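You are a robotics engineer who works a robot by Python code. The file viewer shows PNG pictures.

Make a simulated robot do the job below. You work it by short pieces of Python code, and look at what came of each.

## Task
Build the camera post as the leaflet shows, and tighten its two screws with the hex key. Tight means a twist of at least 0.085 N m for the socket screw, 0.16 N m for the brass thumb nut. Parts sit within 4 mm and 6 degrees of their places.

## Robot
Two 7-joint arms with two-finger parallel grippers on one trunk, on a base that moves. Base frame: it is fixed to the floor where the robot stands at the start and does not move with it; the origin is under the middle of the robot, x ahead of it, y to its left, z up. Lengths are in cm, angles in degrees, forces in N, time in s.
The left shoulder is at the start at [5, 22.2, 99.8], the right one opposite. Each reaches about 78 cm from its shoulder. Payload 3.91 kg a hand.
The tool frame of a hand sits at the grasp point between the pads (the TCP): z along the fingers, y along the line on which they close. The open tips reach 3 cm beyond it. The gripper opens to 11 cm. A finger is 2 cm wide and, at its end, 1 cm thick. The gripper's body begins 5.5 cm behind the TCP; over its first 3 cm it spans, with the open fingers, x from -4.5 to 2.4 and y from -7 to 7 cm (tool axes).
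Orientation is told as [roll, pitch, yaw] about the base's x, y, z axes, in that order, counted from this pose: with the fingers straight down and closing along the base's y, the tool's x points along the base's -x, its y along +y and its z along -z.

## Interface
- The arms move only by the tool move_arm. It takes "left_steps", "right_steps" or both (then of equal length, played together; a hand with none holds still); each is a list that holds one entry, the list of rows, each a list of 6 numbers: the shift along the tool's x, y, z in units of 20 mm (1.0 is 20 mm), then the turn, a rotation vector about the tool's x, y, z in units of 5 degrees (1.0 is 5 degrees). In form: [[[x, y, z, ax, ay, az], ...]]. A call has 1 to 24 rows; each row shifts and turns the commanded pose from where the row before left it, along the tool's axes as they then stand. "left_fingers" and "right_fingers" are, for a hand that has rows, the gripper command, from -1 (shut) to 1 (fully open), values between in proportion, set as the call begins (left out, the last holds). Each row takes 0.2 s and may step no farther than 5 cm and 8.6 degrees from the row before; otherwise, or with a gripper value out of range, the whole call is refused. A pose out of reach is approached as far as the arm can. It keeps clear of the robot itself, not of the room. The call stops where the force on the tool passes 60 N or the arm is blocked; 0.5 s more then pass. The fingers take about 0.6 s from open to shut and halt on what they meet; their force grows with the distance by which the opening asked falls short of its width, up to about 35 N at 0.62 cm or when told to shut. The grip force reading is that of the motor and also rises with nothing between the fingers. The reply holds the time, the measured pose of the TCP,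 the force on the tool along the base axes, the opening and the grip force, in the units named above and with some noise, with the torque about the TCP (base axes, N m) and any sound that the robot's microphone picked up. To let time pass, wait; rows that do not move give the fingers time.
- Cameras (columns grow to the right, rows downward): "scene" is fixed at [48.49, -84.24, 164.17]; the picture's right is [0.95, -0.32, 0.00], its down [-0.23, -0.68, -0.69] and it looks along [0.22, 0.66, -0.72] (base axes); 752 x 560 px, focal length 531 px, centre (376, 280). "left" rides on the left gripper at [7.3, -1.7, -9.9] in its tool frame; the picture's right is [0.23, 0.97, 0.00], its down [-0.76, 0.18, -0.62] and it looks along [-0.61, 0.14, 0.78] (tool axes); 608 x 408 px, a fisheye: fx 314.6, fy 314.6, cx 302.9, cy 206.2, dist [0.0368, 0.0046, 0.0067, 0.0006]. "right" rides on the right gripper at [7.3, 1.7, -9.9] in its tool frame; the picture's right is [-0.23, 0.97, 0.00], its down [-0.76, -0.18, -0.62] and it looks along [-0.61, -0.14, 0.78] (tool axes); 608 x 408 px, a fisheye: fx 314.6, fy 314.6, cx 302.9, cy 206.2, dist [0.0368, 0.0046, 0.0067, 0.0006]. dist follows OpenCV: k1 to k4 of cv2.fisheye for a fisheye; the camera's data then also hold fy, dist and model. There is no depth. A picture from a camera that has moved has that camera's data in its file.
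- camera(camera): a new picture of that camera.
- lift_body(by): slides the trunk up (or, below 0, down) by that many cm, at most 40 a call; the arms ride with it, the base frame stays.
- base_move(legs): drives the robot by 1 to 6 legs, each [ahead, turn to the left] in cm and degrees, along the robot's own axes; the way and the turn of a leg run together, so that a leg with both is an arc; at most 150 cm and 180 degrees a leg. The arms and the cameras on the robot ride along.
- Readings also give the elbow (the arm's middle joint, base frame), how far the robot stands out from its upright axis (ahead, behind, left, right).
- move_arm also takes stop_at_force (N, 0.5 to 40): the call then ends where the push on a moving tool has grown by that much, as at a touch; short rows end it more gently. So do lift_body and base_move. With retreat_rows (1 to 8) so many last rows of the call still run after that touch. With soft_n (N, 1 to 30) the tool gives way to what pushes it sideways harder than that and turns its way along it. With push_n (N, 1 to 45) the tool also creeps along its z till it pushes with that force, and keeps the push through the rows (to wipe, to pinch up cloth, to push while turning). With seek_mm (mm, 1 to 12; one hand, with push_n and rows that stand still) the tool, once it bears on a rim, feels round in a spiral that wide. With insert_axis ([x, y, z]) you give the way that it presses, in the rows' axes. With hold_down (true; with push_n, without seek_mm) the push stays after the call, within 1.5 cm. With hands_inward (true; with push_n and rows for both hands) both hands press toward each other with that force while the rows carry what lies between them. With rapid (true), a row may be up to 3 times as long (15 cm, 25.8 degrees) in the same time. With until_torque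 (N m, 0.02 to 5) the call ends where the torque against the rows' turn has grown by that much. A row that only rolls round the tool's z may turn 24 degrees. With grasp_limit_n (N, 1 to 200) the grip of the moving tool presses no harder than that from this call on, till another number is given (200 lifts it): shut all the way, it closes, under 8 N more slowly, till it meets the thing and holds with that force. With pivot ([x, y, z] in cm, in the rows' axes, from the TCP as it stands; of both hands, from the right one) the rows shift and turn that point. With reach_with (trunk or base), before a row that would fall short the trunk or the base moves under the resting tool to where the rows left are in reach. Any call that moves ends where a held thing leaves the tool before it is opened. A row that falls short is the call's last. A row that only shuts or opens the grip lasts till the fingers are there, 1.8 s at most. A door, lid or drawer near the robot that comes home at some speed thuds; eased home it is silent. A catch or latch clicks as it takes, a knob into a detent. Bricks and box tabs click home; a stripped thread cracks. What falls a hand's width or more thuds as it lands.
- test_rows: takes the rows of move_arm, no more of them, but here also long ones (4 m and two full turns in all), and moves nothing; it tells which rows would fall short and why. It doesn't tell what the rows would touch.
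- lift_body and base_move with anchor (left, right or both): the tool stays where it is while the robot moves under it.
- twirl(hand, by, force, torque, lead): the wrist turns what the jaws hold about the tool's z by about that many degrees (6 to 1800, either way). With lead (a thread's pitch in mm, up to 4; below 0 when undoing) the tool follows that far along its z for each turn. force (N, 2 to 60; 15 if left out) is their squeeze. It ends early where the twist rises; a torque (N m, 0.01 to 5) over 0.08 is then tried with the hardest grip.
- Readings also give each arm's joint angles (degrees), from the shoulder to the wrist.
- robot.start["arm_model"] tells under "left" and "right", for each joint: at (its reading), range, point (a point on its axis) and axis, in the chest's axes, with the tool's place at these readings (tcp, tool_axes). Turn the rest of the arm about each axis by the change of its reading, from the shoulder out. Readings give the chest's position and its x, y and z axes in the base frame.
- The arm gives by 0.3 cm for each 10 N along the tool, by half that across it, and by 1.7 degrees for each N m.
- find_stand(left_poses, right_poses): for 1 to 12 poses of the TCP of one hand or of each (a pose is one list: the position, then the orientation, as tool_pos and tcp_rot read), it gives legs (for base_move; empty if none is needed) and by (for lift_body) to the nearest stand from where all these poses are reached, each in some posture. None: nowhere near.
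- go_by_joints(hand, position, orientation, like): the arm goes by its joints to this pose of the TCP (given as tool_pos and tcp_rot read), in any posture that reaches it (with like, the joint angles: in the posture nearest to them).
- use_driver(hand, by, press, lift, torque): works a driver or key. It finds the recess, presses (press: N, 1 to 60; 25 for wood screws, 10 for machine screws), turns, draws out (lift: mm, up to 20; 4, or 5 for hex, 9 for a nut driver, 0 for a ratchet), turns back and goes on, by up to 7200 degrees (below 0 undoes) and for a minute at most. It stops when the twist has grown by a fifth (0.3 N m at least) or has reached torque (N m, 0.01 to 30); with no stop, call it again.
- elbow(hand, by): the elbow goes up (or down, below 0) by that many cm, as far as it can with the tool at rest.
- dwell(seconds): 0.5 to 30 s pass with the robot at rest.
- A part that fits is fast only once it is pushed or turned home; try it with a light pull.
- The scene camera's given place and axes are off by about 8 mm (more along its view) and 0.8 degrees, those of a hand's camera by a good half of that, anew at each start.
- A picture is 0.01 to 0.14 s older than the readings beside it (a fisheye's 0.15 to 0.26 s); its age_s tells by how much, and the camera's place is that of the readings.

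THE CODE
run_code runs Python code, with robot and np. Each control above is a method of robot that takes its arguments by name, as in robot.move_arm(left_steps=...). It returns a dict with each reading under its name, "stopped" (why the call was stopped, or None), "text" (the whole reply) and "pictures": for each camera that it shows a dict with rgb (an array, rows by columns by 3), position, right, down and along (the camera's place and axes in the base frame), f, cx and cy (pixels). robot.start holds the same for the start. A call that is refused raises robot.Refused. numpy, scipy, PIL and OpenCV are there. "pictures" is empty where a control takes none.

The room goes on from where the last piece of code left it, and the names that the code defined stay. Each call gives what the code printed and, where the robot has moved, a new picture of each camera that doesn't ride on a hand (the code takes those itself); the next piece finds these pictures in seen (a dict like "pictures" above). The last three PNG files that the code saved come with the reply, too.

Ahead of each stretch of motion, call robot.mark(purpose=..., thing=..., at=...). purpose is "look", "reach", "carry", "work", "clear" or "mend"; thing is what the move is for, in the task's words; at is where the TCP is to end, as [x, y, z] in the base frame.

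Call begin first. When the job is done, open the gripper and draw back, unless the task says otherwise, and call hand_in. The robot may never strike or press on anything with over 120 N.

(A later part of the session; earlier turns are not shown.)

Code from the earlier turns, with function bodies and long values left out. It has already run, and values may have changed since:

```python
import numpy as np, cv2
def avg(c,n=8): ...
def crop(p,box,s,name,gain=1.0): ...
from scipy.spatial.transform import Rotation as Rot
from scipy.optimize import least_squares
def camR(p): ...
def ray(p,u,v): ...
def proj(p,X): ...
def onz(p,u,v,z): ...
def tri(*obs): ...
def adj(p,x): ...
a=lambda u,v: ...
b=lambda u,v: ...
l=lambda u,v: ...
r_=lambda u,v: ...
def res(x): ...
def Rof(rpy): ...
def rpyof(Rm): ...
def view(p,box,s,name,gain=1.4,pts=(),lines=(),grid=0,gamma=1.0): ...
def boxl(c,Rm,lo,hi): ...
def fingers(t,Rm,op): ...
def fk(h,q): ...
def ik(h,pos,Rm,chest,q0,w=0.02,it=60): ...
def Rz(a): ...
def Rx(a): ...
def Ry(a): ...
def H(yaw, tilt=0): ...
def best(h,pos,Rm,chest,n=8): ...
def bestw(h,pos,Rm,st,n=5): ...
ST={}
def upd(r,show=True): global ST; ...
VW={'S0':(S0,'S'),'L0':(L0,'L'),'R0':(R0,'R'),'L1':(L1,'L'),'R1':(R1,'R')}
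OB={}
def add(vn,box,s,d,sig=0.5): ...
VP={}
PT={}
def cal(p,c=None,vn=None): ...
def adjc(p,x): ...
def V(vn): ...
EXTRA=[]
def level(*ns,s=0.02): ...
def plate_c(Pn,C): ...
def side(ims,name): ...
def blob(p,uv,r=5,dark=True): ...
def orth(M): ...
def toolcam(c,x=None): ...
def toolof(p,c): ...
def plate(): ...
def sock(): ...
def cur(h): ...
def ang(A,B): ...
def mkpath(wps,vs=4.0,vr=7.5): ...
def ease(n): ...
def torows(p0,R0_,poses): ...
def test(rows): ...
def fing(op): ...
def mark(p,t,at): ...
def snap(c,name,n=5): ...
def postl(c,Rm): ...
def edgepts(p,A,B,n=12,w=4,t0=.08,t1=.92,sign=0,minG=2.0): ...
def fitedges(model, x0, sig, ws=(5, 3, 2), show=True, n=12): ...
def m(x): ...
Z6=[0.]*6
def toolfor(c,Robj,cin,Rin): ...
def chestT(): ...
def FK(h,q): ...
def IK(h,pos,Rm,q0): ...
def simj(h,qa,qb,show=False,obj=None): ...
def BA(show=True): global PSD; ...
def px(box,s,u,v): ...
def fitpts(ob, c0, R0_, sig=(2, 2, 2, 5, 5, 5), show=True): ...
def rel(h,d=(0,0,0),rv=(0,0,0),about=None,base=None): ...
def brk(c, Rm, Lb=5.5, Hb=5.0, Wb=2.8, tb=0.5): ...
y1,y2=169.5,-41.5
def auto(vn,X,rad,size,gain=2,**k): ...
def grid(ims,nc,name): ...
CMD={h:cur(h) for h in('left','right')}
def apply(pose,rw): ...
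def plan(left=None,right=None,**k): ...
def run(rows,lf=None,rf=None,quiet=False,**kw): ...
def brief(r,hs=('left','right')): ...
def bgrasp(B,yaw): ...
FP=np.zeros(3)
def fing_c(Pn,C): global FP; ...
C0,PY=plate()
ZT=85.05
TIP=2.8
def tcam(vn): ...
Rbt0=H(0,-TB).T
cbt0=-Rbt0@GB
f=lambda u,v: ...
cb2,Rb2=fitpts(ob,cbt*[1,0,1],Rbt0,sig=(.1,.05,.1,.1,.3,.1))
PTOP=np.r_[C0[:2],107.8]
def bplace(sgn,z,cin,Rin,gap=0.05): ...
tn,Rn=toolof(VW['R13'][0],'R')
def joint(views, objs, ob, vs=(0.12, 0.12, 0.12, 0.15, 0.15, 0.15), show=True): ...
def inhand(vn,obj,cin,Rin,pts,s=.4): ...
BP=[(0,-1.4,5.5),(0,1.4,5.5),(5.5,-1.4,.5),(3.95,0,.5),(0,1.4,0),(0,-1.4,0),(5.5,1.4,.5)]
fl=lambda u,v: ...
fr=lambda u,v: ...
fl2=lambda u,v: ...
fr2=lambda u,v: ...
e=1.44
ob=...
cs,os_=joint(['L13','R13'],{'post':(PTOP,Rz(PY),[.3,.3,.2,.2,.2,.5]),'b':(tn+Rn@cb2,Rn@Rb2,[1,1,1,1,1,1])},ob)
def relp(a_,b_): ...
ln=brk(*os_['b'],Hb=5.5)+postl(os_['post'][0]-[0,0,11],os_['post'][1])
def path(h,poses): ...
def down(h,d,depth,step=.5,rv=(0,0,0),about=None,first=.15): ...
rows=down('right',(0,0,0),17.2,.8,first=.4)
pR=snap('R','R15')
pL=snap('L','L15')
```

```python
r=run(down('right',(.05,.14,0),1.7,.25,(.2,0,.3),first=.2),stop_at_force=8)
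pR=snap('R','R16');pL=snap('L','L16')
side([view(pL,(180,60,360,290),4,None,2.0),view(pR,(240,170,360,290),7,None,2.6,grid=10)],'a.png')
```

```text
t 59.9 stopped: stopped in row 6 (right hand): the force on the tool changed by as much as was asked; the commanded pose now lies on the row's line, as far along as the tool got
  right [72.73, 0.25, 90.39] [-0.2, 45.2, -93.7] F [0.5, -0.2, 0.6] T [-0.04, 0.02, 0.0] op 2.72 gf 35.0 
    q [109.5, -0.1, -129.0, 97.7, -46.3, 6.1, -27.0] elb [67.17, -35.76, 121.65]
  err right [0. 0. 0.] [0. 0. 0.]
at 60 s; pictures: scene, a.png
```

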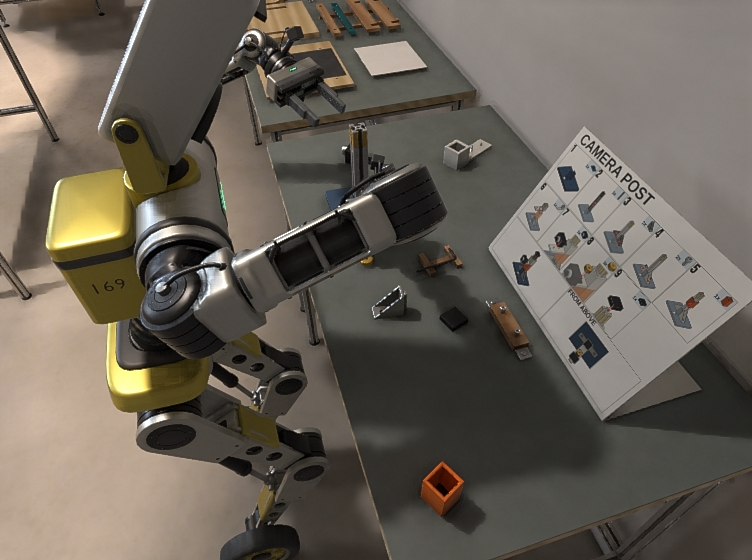

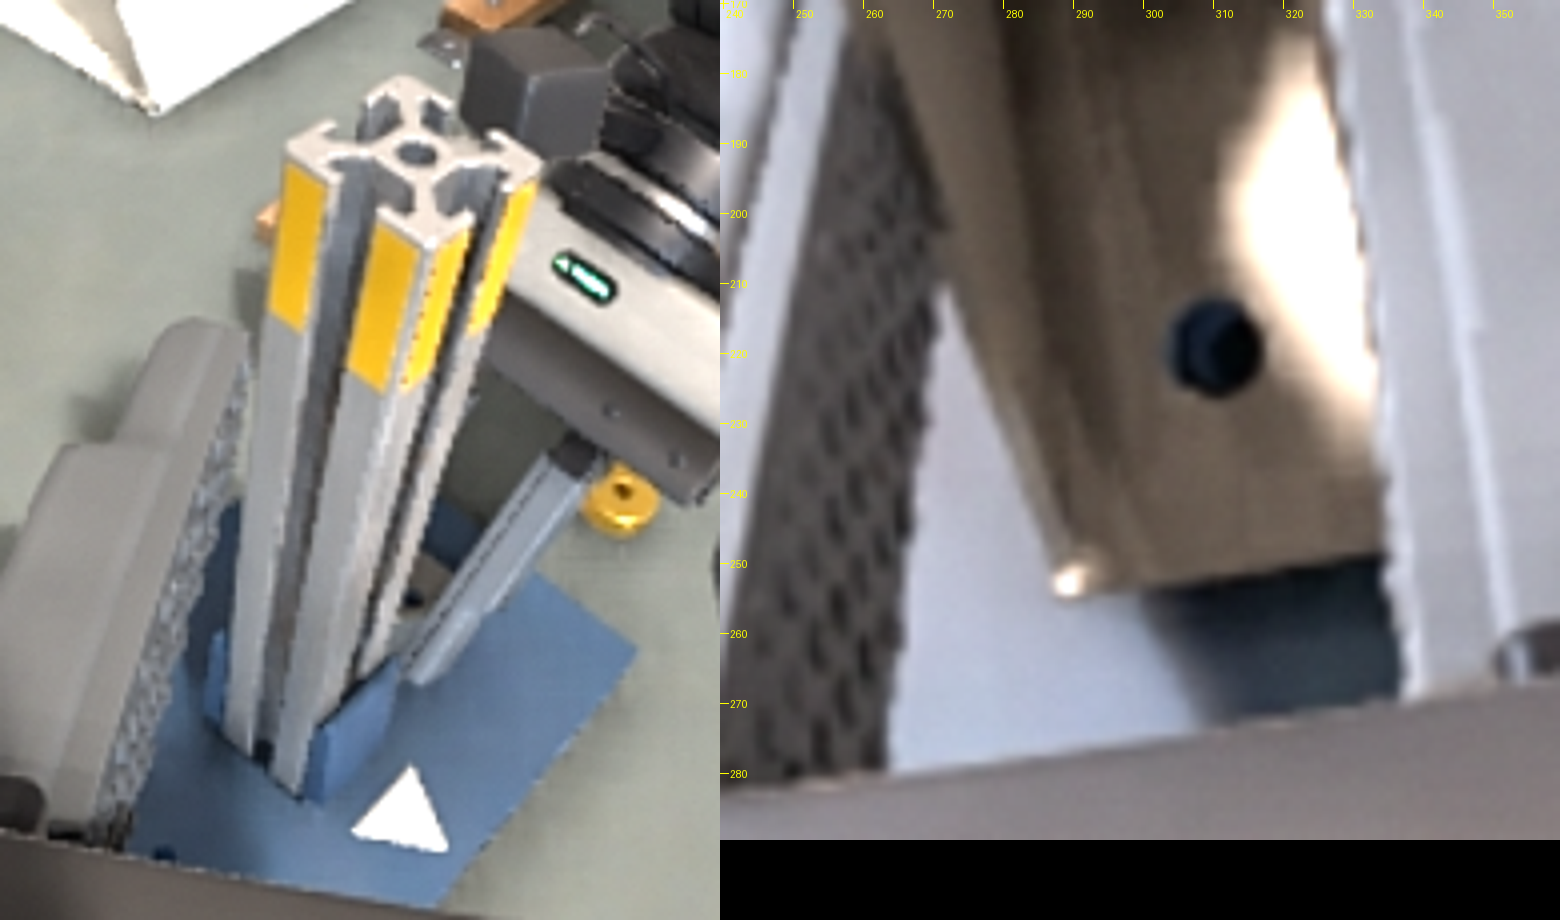

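```python
for n in['s1','s2','key','keyB','keyS','nut','capA','capB','capC','capD','b1h']: print(n,PT[n])
ms=(PT['s1']+PT['s2'])/2
grid([auto(v,ms,7,700,1.8,say=True) for v in['S0','R1']]+[auto(v,(PT['key']+PT['keyS'])/2,6,700,2.2,say=True) for v in['S0','L1']],2,'a.png')
view(V('R16'),(0,0,608,408),2,'b.png',1.8)
view(V('L16'),(0,0,608,408),2,'c.png',1.5)
```

```text
s1 [ 89.34 -31.04  87.62]
s2 [ 89.29 -36.66  87.62]
key [ 77.94 -16.09  86.42]
keyB [ 86.95 -15.15  86.42]
keyS [ 86.93 -12.03  86.42]
nut [69.58 -9.17 86.36]
capA [ 79.25 -31.32  86.07]
capB [ 78.22 -27.96  86.06]
capC [ 81.74 -26.74  86.07]
capD [ 82.86 -30.27  86.07]
b1h [ 68.23 -22.79  85.61]
S0 (470, 280) 8.974
R1 (338, 112) 7.447
S0 (402, 229) 11.667
L1 (220, 98) 8.75
at 60 s; pictures: a.png, b.png, c.png
```

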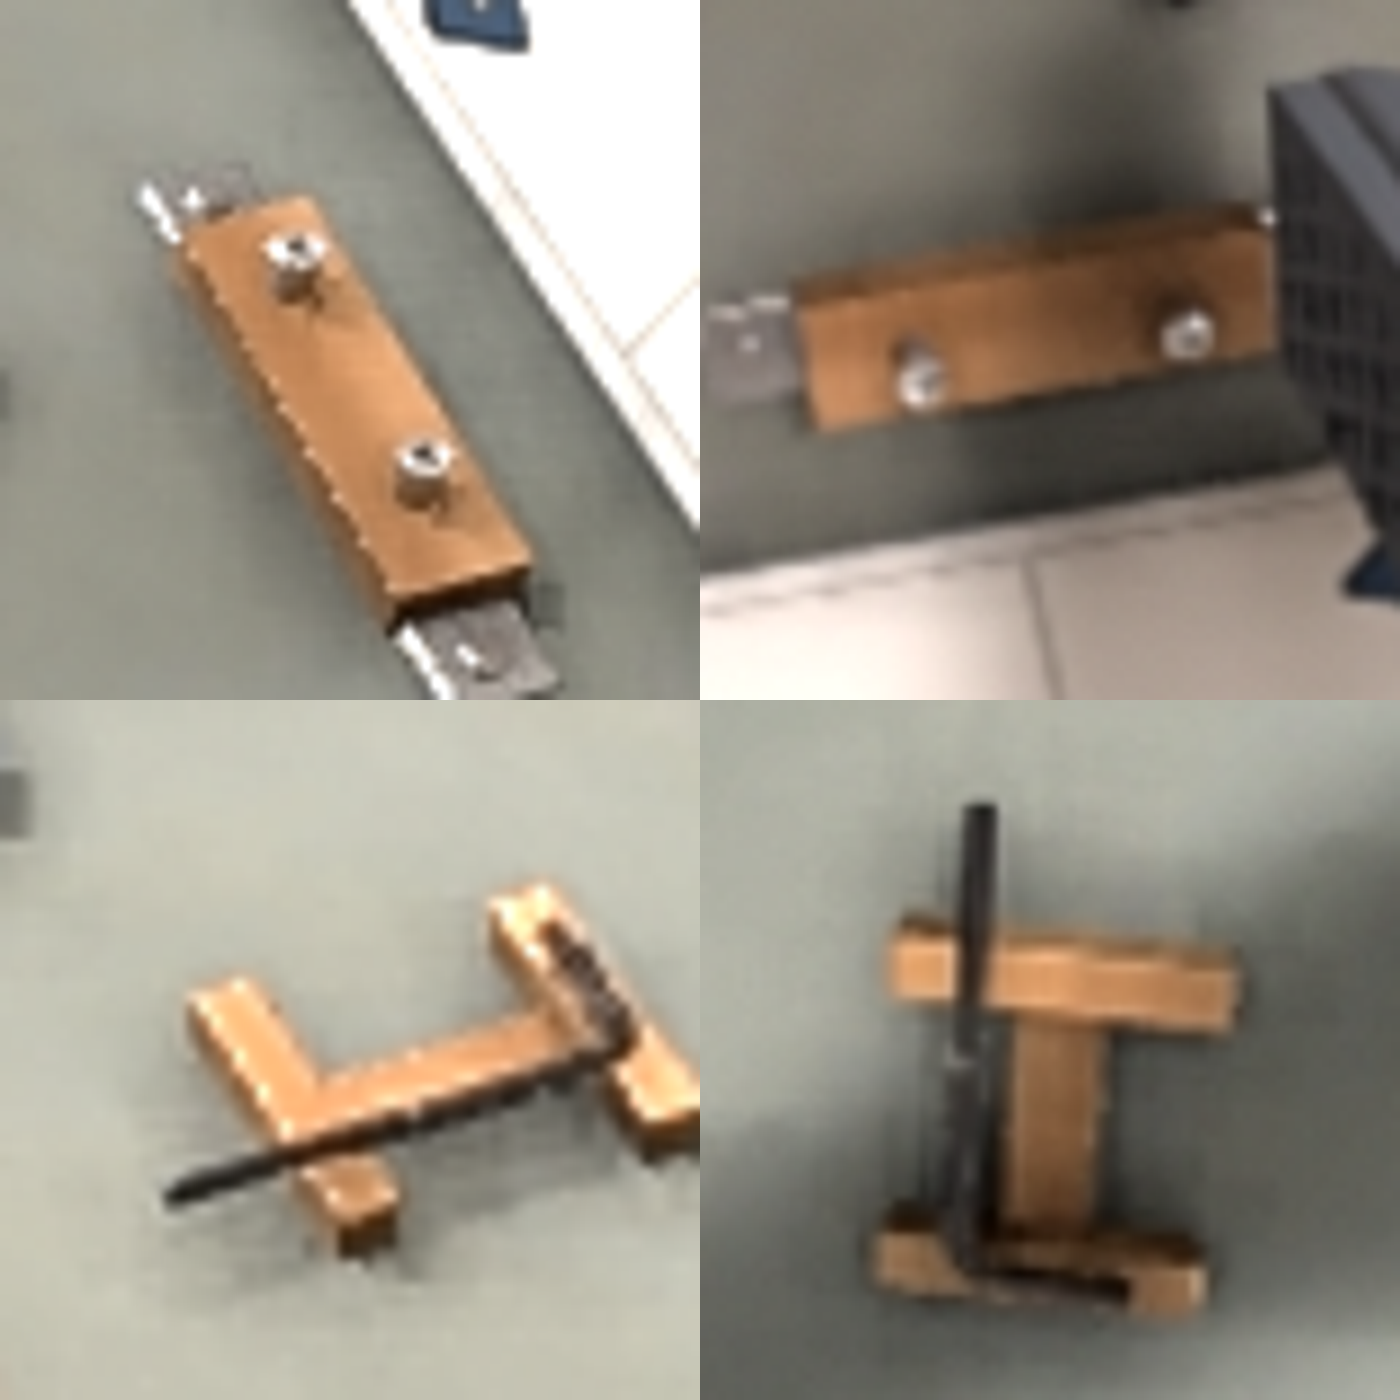

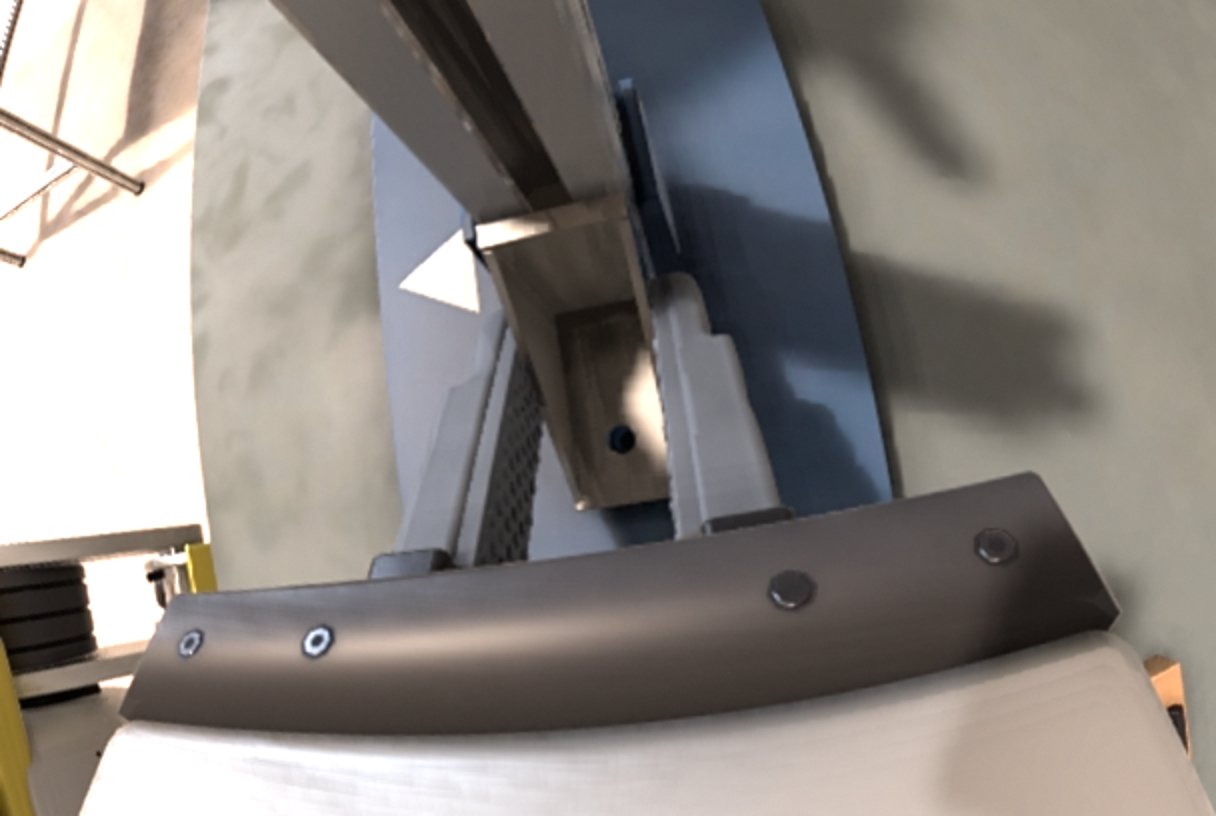

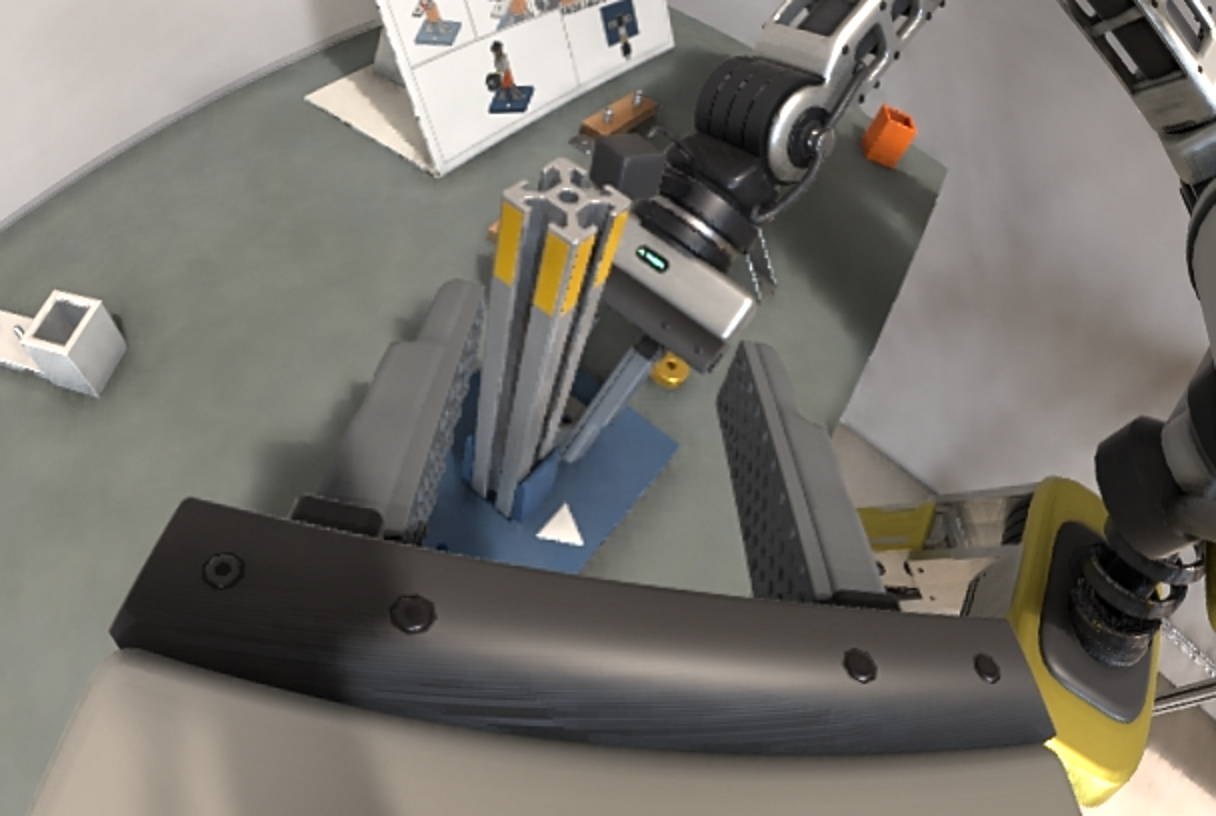

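```python
B1=np.r_[PT['b1h'][:2]-3.95*Rz(y1)[:2,0],ZT];g1,Rg1=bgrasp(B1,y1);print(g1)
pre1=g1-3.5*Rg1[:,2]+[0,0,2.5]
for ws in [[([70,12,117],H(110,-45)),([68,0,118],H(120,-25)),([66,-16,110],H(150,-30)),(pre1,Rg1)],
           [([72,14,118],H(100,-50)),([72,0,118],H(100,-30)),([69,-20,110],H(130,-35)),(pre1,Rg1)],
           [([76,12,116],H(95,-70)),([74,-6,116],H(100,-55)),([70,-22,108],H(130,-45)),(pre1,Rg1)],
           [([64,12,110],H(110,-35)),([62,0,108],H(130,-15)),([64,-16,102],H(160,-25)),(pre1,Rg1)]]:
    test(plan(left=ws,vs=4.5,vr=8))
for seed in [[110,-10,-130,100,-100,70,120],[94,-12,-111,102,-123,92,129],[110,-10,-130,100,60,-70,-50]]:
    c,Q=chestT(); q=ik('left',Q.T@(pre1-c),Q.T@Rg1,np.zeros(3),seed,it=8); print(q[0],q[1],FK('left',q[0])[2][[3,5]])
```

```text
[ 68.79 -22.89  88.53]
{'left': 16} left hand would fall short: row 11, 12, 13, 14, 15, 16 (row 11: the arm would meet the other arm; short by 0.4 cm and 1.0 degrees; another posture of the arm reaches the last pose; with reach_with the robot looks for a place from which the rows are in reach)
{'left': 19} left hand would fall short: row 12, 13, 14, 15, 16, 17, 18, 19 (row 12: the arm would meet the other arm; short by 3.4 cm and 5.0 degrees; another posture of the arm reaches the last pose; with reach_with the robot looks for a place from which the rows are in reach)
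{'left': 18} left hand would fall short: row 10, 11, 12, 13, 14, 15, 16, 17, 18 (row 10: the arm would meet the other arm; short by 1.6 cm and 2.0 degrees; another posture of the arm reaches the last pose; with reach_with the robot looks for a place from which the rows are in reach)
{'left': 16} every row is in reach
[ 124.18  -16.56 -117.85  122.82 -118.28   71.48  139.68] 6.420202668837717e-14 [[ 63.12  -2.7  127.81]
 [ 53.16 -19.99 106.95]]
[ 102.57   -7.32 -108.79  122.82 -128.6    91.38  126.51] 4.333368752349067e-14 [[ 68.21   1.72 118.58]
 [ 53.16 -19.99 106.95]]
[ 119.56  -14.31 -116.17  122.86   59.82  -76.01  -42.89] 3.978453103662501e-14 [[ 64.57  -1.64 126.08]
 [ 53.15 -19.99 106.94]]
at 60 s; pictures: scene
```

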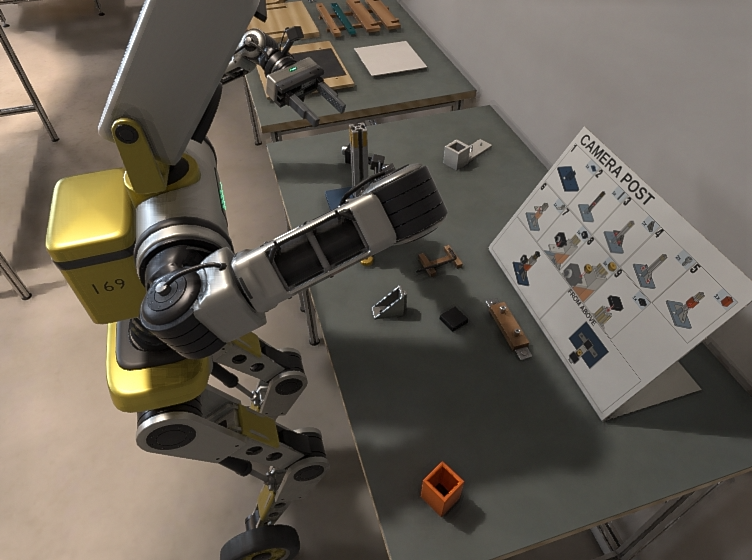

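```python
t0,R0_=CMD['right']
mark('clear','bracket',t0-5*R0_[:,2])
run(path('right',[(t0+[.06,0,0],R0_)]),quiet=True)
run({'right':[Z6]},rf=4.2,quiet=True)
pR=snap('R','R17')
def sgrasp(top,yaw,cover=.45,xo=-.3,t=45):
    Rm=H(yaw,-t); return np.array(top)-[0,0,cover]-Rm@[xo,0,TIP],Rm
gs,Rs=sgrasp(PT['s2'],-112); pres=gs+[0,0,2.2]-1.2*Rs[:,2]
rows=plan(right=[(t0-5*R0_[:,2]+[0,0,1],R0_),([84,-27,96.5],H(-105,-45)),(pres,Rs)],vs=3.6)
test(rows)
mark('reach','screw',gs)
run(rows)
pR=snap('R','R18')
view(V('R17'),(240,80,380,280),5,'a.png',2.4,grid=10)
view(pR,(170,20,430,280),4.5,'b.png',1.8,grid=10,pts=[PT['s1'],PT['s2']])
```

```text
{'right': 14} every row is in reach
t 64.4 stopped: None
  right [88.25, -39.14, 92.35] [-0.2, 44.8, -112.0] F [0.5, -0.2, 0.2] T [0.01, 0.0, 0.06] op 4.2 gf 0.0 
    q [99.2, 54.3, -117.4, 80.0, -36.2, 46.6, -70.5] elb [57.33, -60.02, 114.66]
  err right [-0.06 -0.06 -0.06] [-0.13  0.21  0.14]
at 64 s; pictures: scene, a.png, b.png
```

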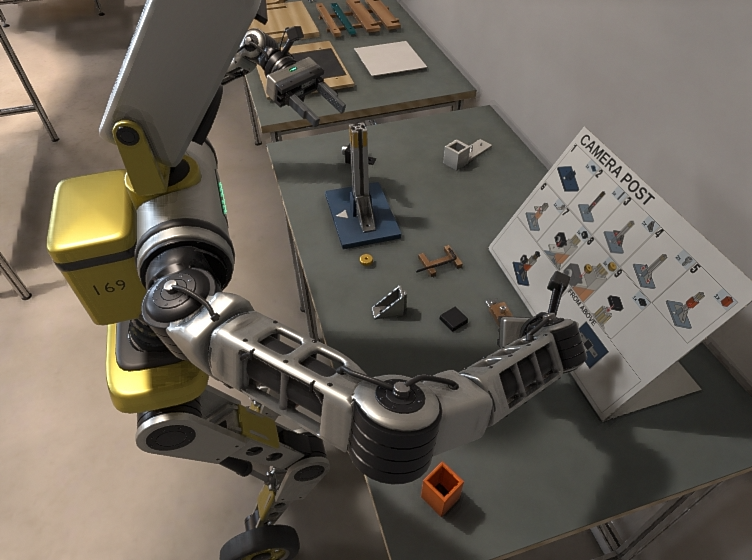

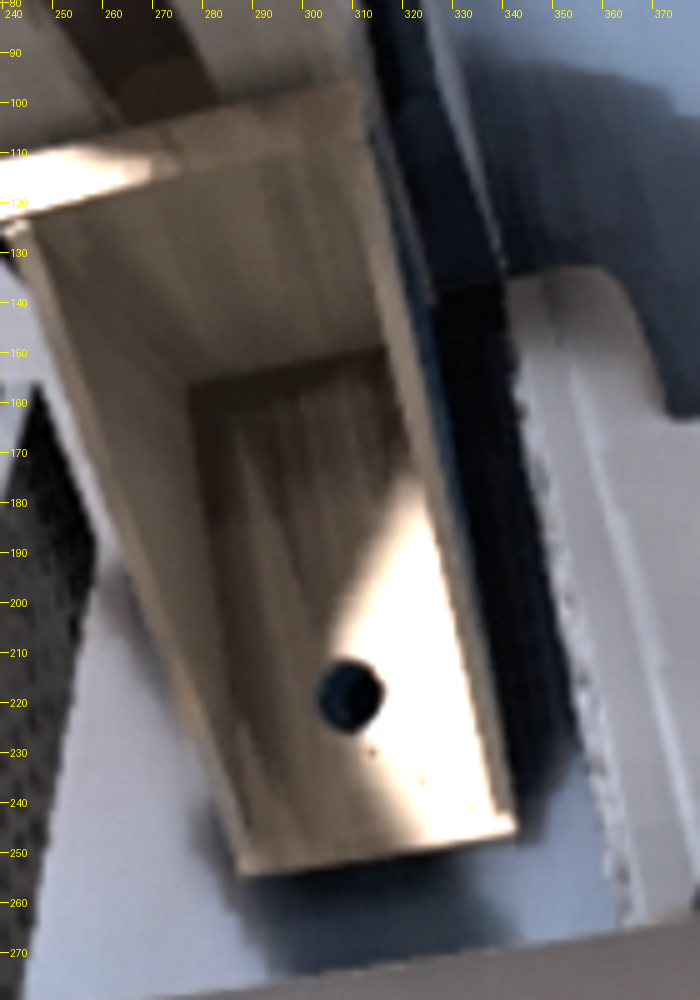

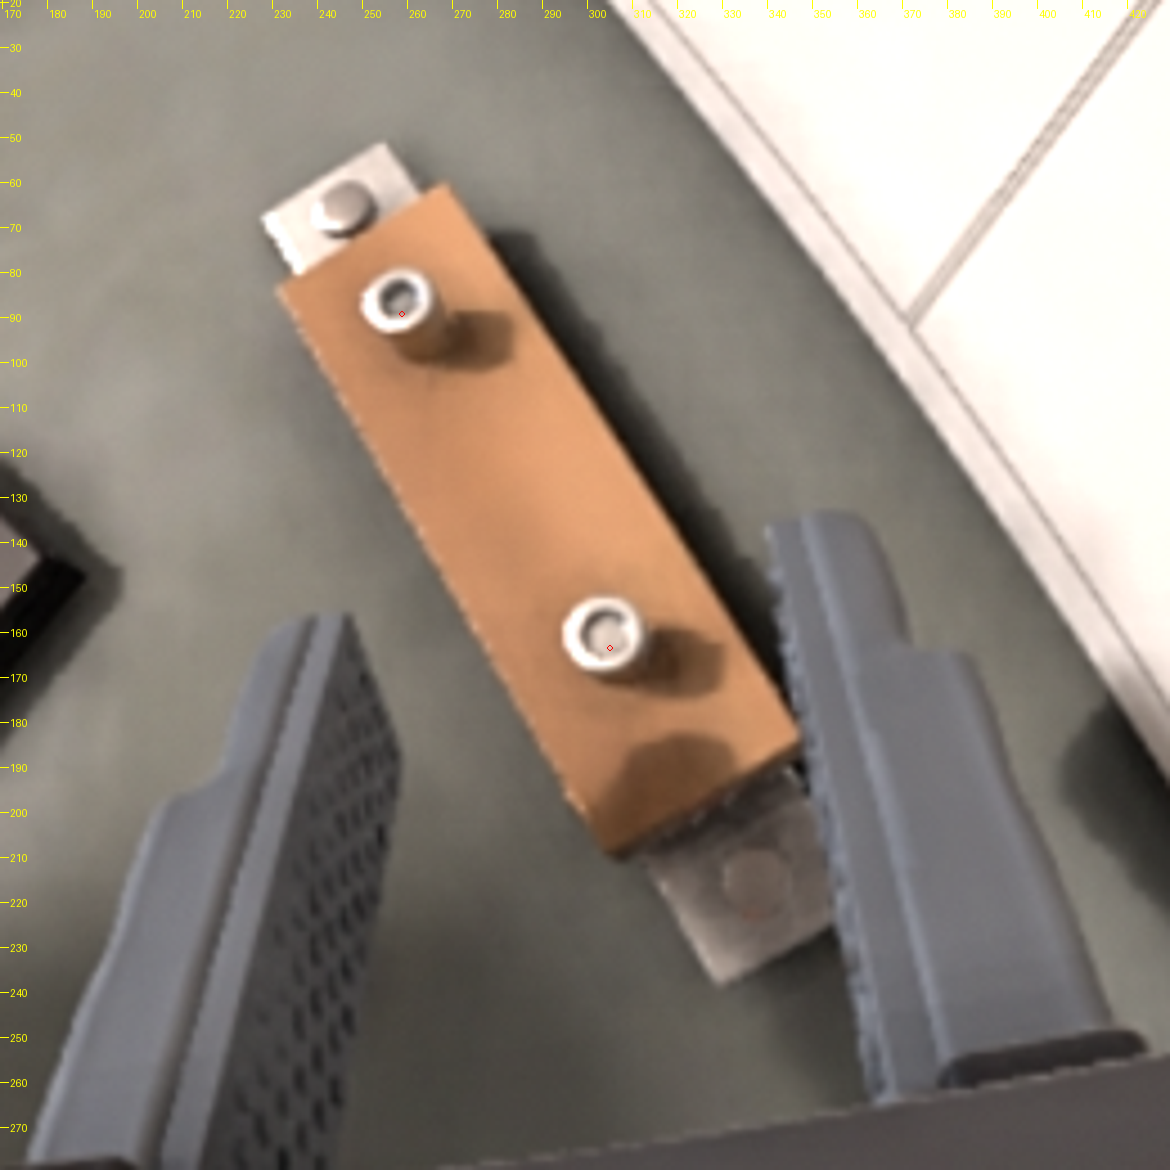

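```python
VS=np.array([.09,.09,.09,.13,.13,.13])
add('R18',(170,20),4.5,dict(s1=(398,300,.3),s2=(604,634,.3),hoA=(276,289),hoB=(445,182),hoC=(804,737,1),hoD=(613,857),capD=(55,545,1)))
add('S0',(470,280),8.974,dict(s1=(295,250),s2=(424,457),hoA=(181,238,1),hoB=(308,195,1),hoC=(530,566,1),hoD=(395,600,1)))
add('R1',(338,112),7.447,dict(s1=(1189-700,338),s2=(921-700,385),hoC=(818-700,432,1),hoD=(800-700,305,1)))
add('L13',(150,0),4,dict(nut=(742,727),hR=(529,846),cFR=(759,891),triR=(531,1001),triL=(467,1074)))
add('L13',(240,0),9,dict(capB=(915,857,1),capC=(750,790,1),capD=(845,718,1),capA=(963,765,1)))
add('R13',(130,20),3.6,dict(cBL=(847,308),camh=(800,78),tabA=(819,108,1)))
EXTRA.append(level('hoA','hoB','hoC','hoD'))
BA(); C0,PY=plate();print(C0,PY,FP)
for n in['s1','s2','hoA','hoD','slAb','b1h','capA']: print(n,PT[n],PSD[n])
print(VP['R18'])
for ws in [[([70,12,117],H(110,-45)),([68,0,118],H(120,-25)),([66,-16,110],H(150,-30)),(pre1,Rg1)],
           [([67,11,115],H(112,-40)),([64,0,114],H(125,-18)),([65,-16,105],H(155,-25)),(pre1,Rg1)]]:
    test(plan(left=ws+[(g1,Rg1)],vs=4.5,vr=8))
```

```text
cost 89.0 n 342
S [-0.55 -0.1   0.32 -1.29 -0.86 -0.07] [0.33 0.34 0.26 0.17 0.18 0.19]
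L [ 0.04 -0.43 -0.38  0.1  -0.21 -0.38] [0.04 0.06 0.08 0.12 0.11 0.1 ]
R [ 0.2  -0.06  0.05 -0.09  0.23 -0.32] [0.04 0.07 0.07 0.14 0.12 0.1 ]
S0 0.37 [-0.  0.  0. -0. -0.  0.] [('capB', [0.9, -1.1])]
L1 0.41 [ 0.02  0.06  0.04 -0.04 -0.04 -0.12] [('camT1', [-0.6, 1.3])]
R9 0.35 [ 0.1  -0.04 -0.02  0.05  0.07  0.05] [('camT2', [-0.1, -1.3])]
L13 1.43 [ 0.06 -0.05  0.01  0.08  0.1   0.  ] [('capD', [-5.4, -1.5])]
[73.03  5.31 86.51] -3.498642952650485 [ 0.   -0.02 -0.21  0.07]
s1 [ 89.37 -31.    87.71] [0.07 0.08 0.12]
s2 [ 89.29 -36.6   87.71] [0.07 0.07 0.12]
hoA [ 87.91 -28.76  86.31] [0.08 0.14 0.19]
hoD [ 87.84 -38.8   86.31] [0.07 0.08 0.19]
slAb [ 62.59 -57.58  85.1 ] [0.11 0.12 0.11]
b1h [ 68.26 -22.77  85.61] [0.06 0.07 0.1 ]
capA [ 79.28 -31.29  86.05] [0.08 0.07 0.1 ]
[ 0.02  0.08  0.02 -0.06  0.03 -0.02]
{'left': 17} every row is in reach
{'left': 17} every row is in reach
at 64 s; pictures: scene
```

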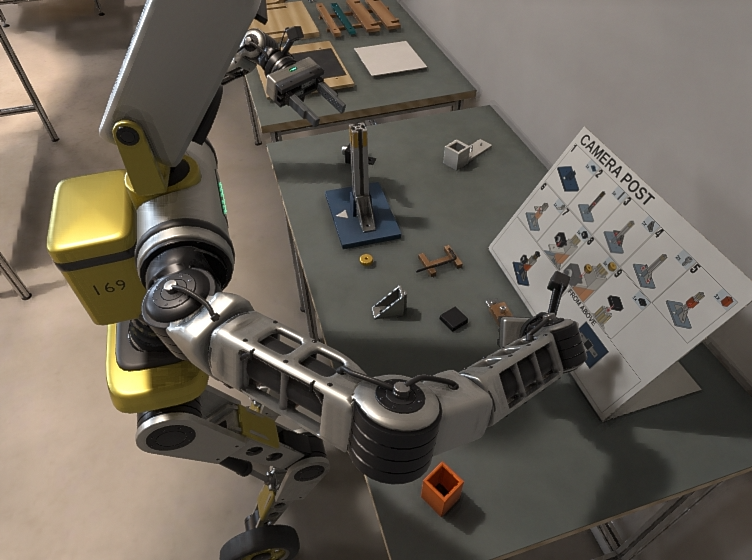

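```python
OB['capD'].pop('L13')
mark('reach','bracket',g1)
rows=plan(left=[([69,12,116],H(112,-45)),([66.5,0,117],H(122,-24)),([65.5,-12,111],H(145,-26))],vs=3.8,vr=7)
test(rows);run(rows,lf=5.2)
def segd(A,B,C,D):
    s=np.linspace(0,1,25);P1=np.array(A)+np.outer(s,np.array(B)-A);P2=np.array(C)+np.outer(s,np.array(D)-C)
    return np.linalg.norm(P1[:,None]-P2[None],axis=2).min()
def armclear(h,q=None):
    p,Rm,pts=FK(h,np.array(ST[h+'_joint angles']) if q is None else q)
    return np.round([segd(pts[i],pts[j],C0,PTOP) for i,j in[(1,3),(3,5)]]+[segd(pts[5],p-6*Rm[:,2],C0,PTOP)],1)
print(armclear('left'))
pL=snap('L','L19');view(pL,(0,0,608,408),2,'a.png',1.6,pts=list(PT.values()))
```

```text
{'left': 13} every row is in reach
t 67.4 stopped: None
  left [65.58, -11.82, 111.11] [0.2, 26.3, 145.1] F [0.4, 0.5, -0.5] T [-0.01, 0.02, 0.01] op 5.23 gf 0.1 
    q [151.9, 28.1, -113.1, 129.3, -62.6, 53.4, 57.2] elb [52.98, 19.98, 136.54]
  err left [0.08 0.18 0.11] [-0.32 -0.14  0.01]
[32.5 27.6 20.3]
at 67 s; pictures: scene, a.png
```

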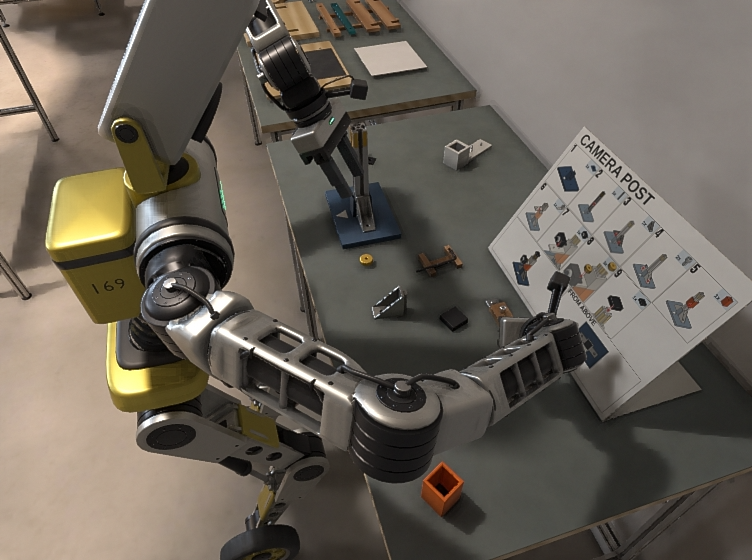

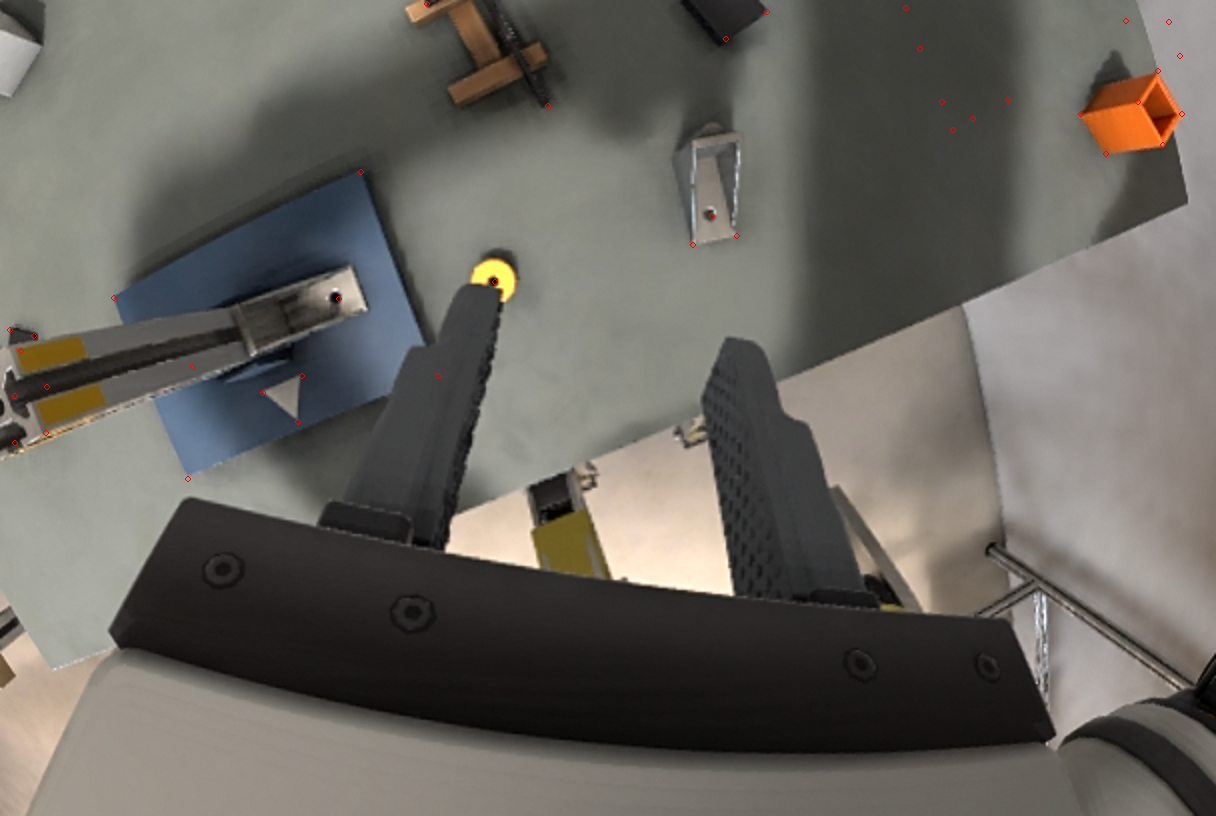

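```python
rows=plan(left=[(pre1,Rg1)],vs=3.6,vr=6)
test(rows);run(rows)
print(armclear('left'))
pL=snap('L','L20');view(pL,(170,20,430,280),4,'a.png',2.0,lines=brk(B1,Rz(y1),Hb=5.5),grid=10)
```

```text
{'left': 7} every row is in reach
t 69.2 stopped: None
  left [66.47, -22.37, 93.88] [0.4, 45.0, 169.8] F [0.3, 0.5, 0.1] T [0.04, -0.04, 0.03] op 5.23 gf 0.1 
    q [128.2, -17.5, -118.7, 123.3, -116.9, 67.8, 141.3] elb [61.56, -3.33, 129.2]
  err left [0.12 0.07 0.38] [-0.28  0.05  0.02]
[24.8 24.3 28.9]
at 69 s; pictures: scene, a.png
```

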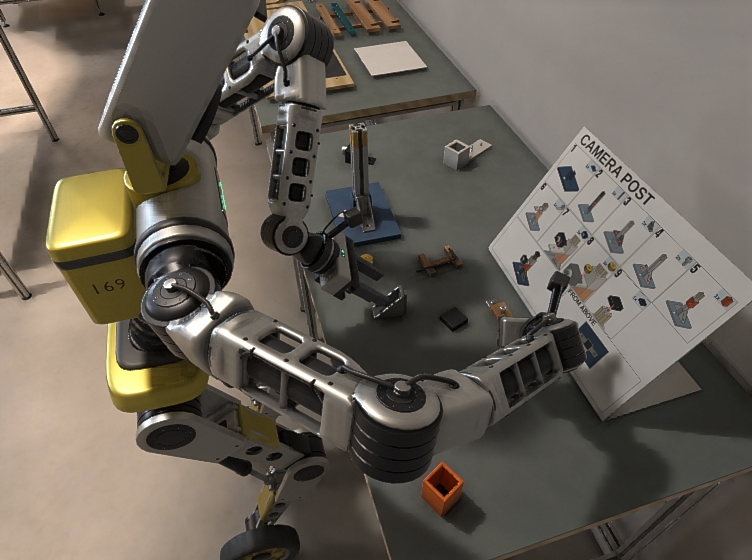

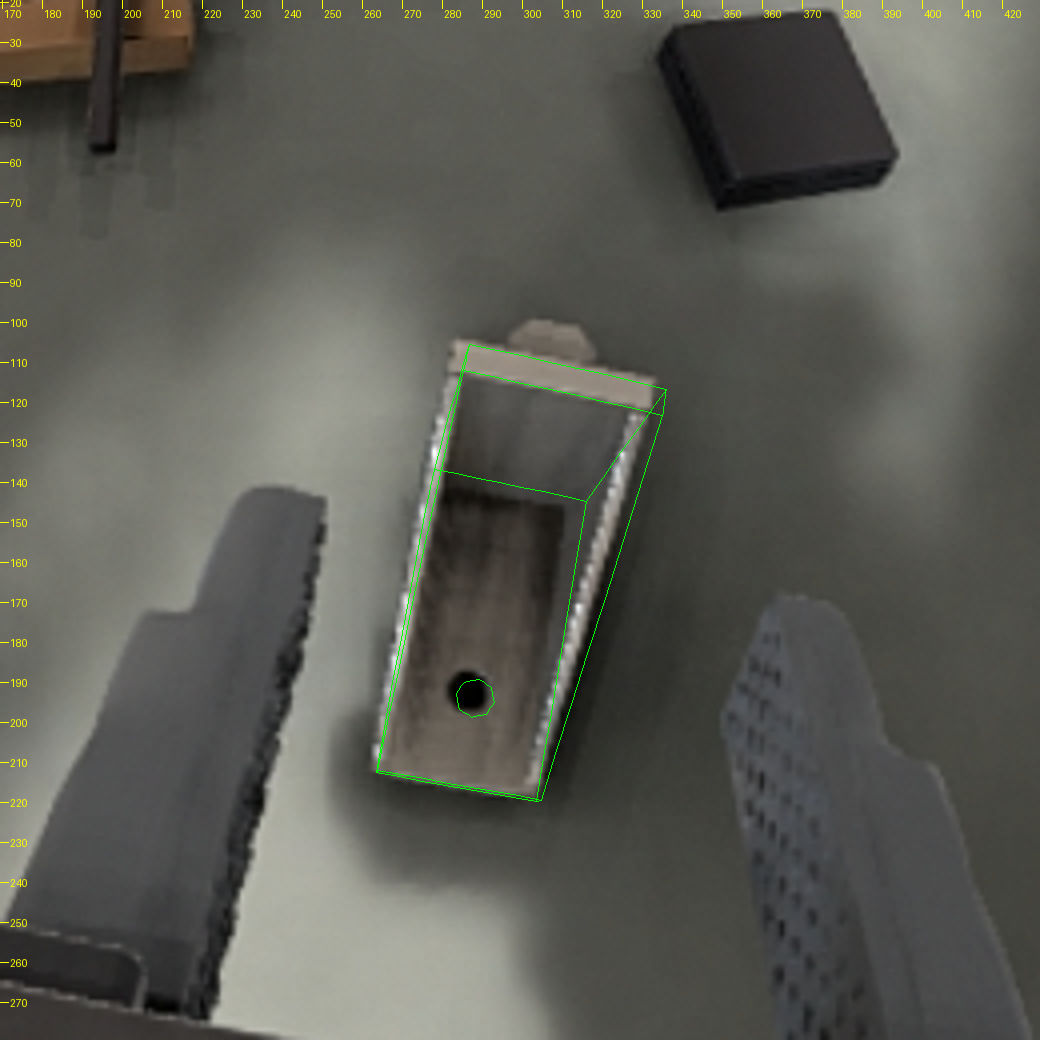

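```python
f=lambda u,v:px((170,20),4,u,v)
ob=[(pL,(3.95,0,.5),f(467,691),.4),(pL,(5.5,-1.4,.5),f(373,768)),(pL,(5.5,1.4,.5),f(537,797)),(pL,(0,-1.4,5.5),f(452,338)),(pL,(0,1.4,5.5),f(657,378))]
B1,RB1=fitpts(ob,B1,Rz(y1),sig=(1,1,.1,.01,.01,5));y1=np.degrees(np.arctan2(RB1[1,0],RB1[0,0]));print(B1,y1)
def truepose(vn): return toolof(adjc(VW[vn][0],VP.get(vn,np.zeros(6))),VW[vn][1])
def via(h,vn,tgt):
    t,Rm=truepose(vn); return tgt[0]+CMD[h][0]-t, tgt[1]
g1,Rg1=via('left','L20',bgrasp(B1,y1))
gs,Rs=via('right','R18',sgrasp(PT['s2'],-112))
mark('reach','bracket',g1)
rows=plan(left=[(g1-1.8*Rg1[:,2]+[0,0,.6],Rg1),(g1,Rg1)],right=[(gs+[0,0,1.0]-.2*Rs[:,2],Rs),(gs+[0,0,.15],Rs)],vs=1.5)
test(rows);run(rows,rf=2.4)
print(armclear('left'))
pL=snap('L','L21');pR=snap('R','R21')
pT=tcam('L21')
view(pT,(170,20,430,280),4,'a.png',2.0,lines=brk(cbt0,Rbt0,Hb=5.5),grid=10)
Rs0=H(0,-45); hd=np.array([-.3,0,TIP])+Rs0.T@[0,0,.45]
def circ(c,Rm,r,n=17): return [[np.array(c)+Rm@[r*np.cos(a_),r*np.sin(a_),0] for a_ in np.linspace(0,2*np.pi,n)]]
view(tcam('R21'),(230,60,380,220),7,'b.png',1.8,lines=circ(hd,Rs0.T,.5),grid=10)
```

```text
d [0.07 0.21 0.1  0.   0.   1.14] sd [0.02 0.03 0.07 0.01 0.01 0.36] 
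 res [[0.9, 0.0], [-0.7, 0.2], [-0.2, -0.8], [0.9, 0.0], [-1.4, 0.4]]
[ 72.18 -23.3   85.15] 170.63766652487564
{'left': 6, 'right': 6} every row is in reach
t 70.8 stopped: None
  left [68.75, -22.78, 88.62] [0.2, 44.9, 170.7] F [0.1, 1.2, 0.2] T [-0.02, -0.02, -0.03] op 5.23 gf 0.0 
    q [110.7, -15.6, -123.8, 116.3, -128.2, 74.6, 137.6] elb [66.01, -2.08, 121.82]
  right [88.55, -38.06, 89.53] [-0.2, 44.8, -112.2] F [0.2, 0.0, -0.2] T [-0.03, 0.01, -0.02] op 2.39 gf 0.0 
    q [94.7, 51.9, -116.7, 78.1, -35.4, 43.6, -72.8] elb [58.05, -59.29, 113.46]
  err left [-0.07  0.02  0.31] [-0.12  0.12 -0.08]
  err right [-0.12  0.09 -0.14] [-0.13  0.21 -0.06]
[17.3 17.1 28.5]
at 71 s; pictures: scene, a.png, b.png
```

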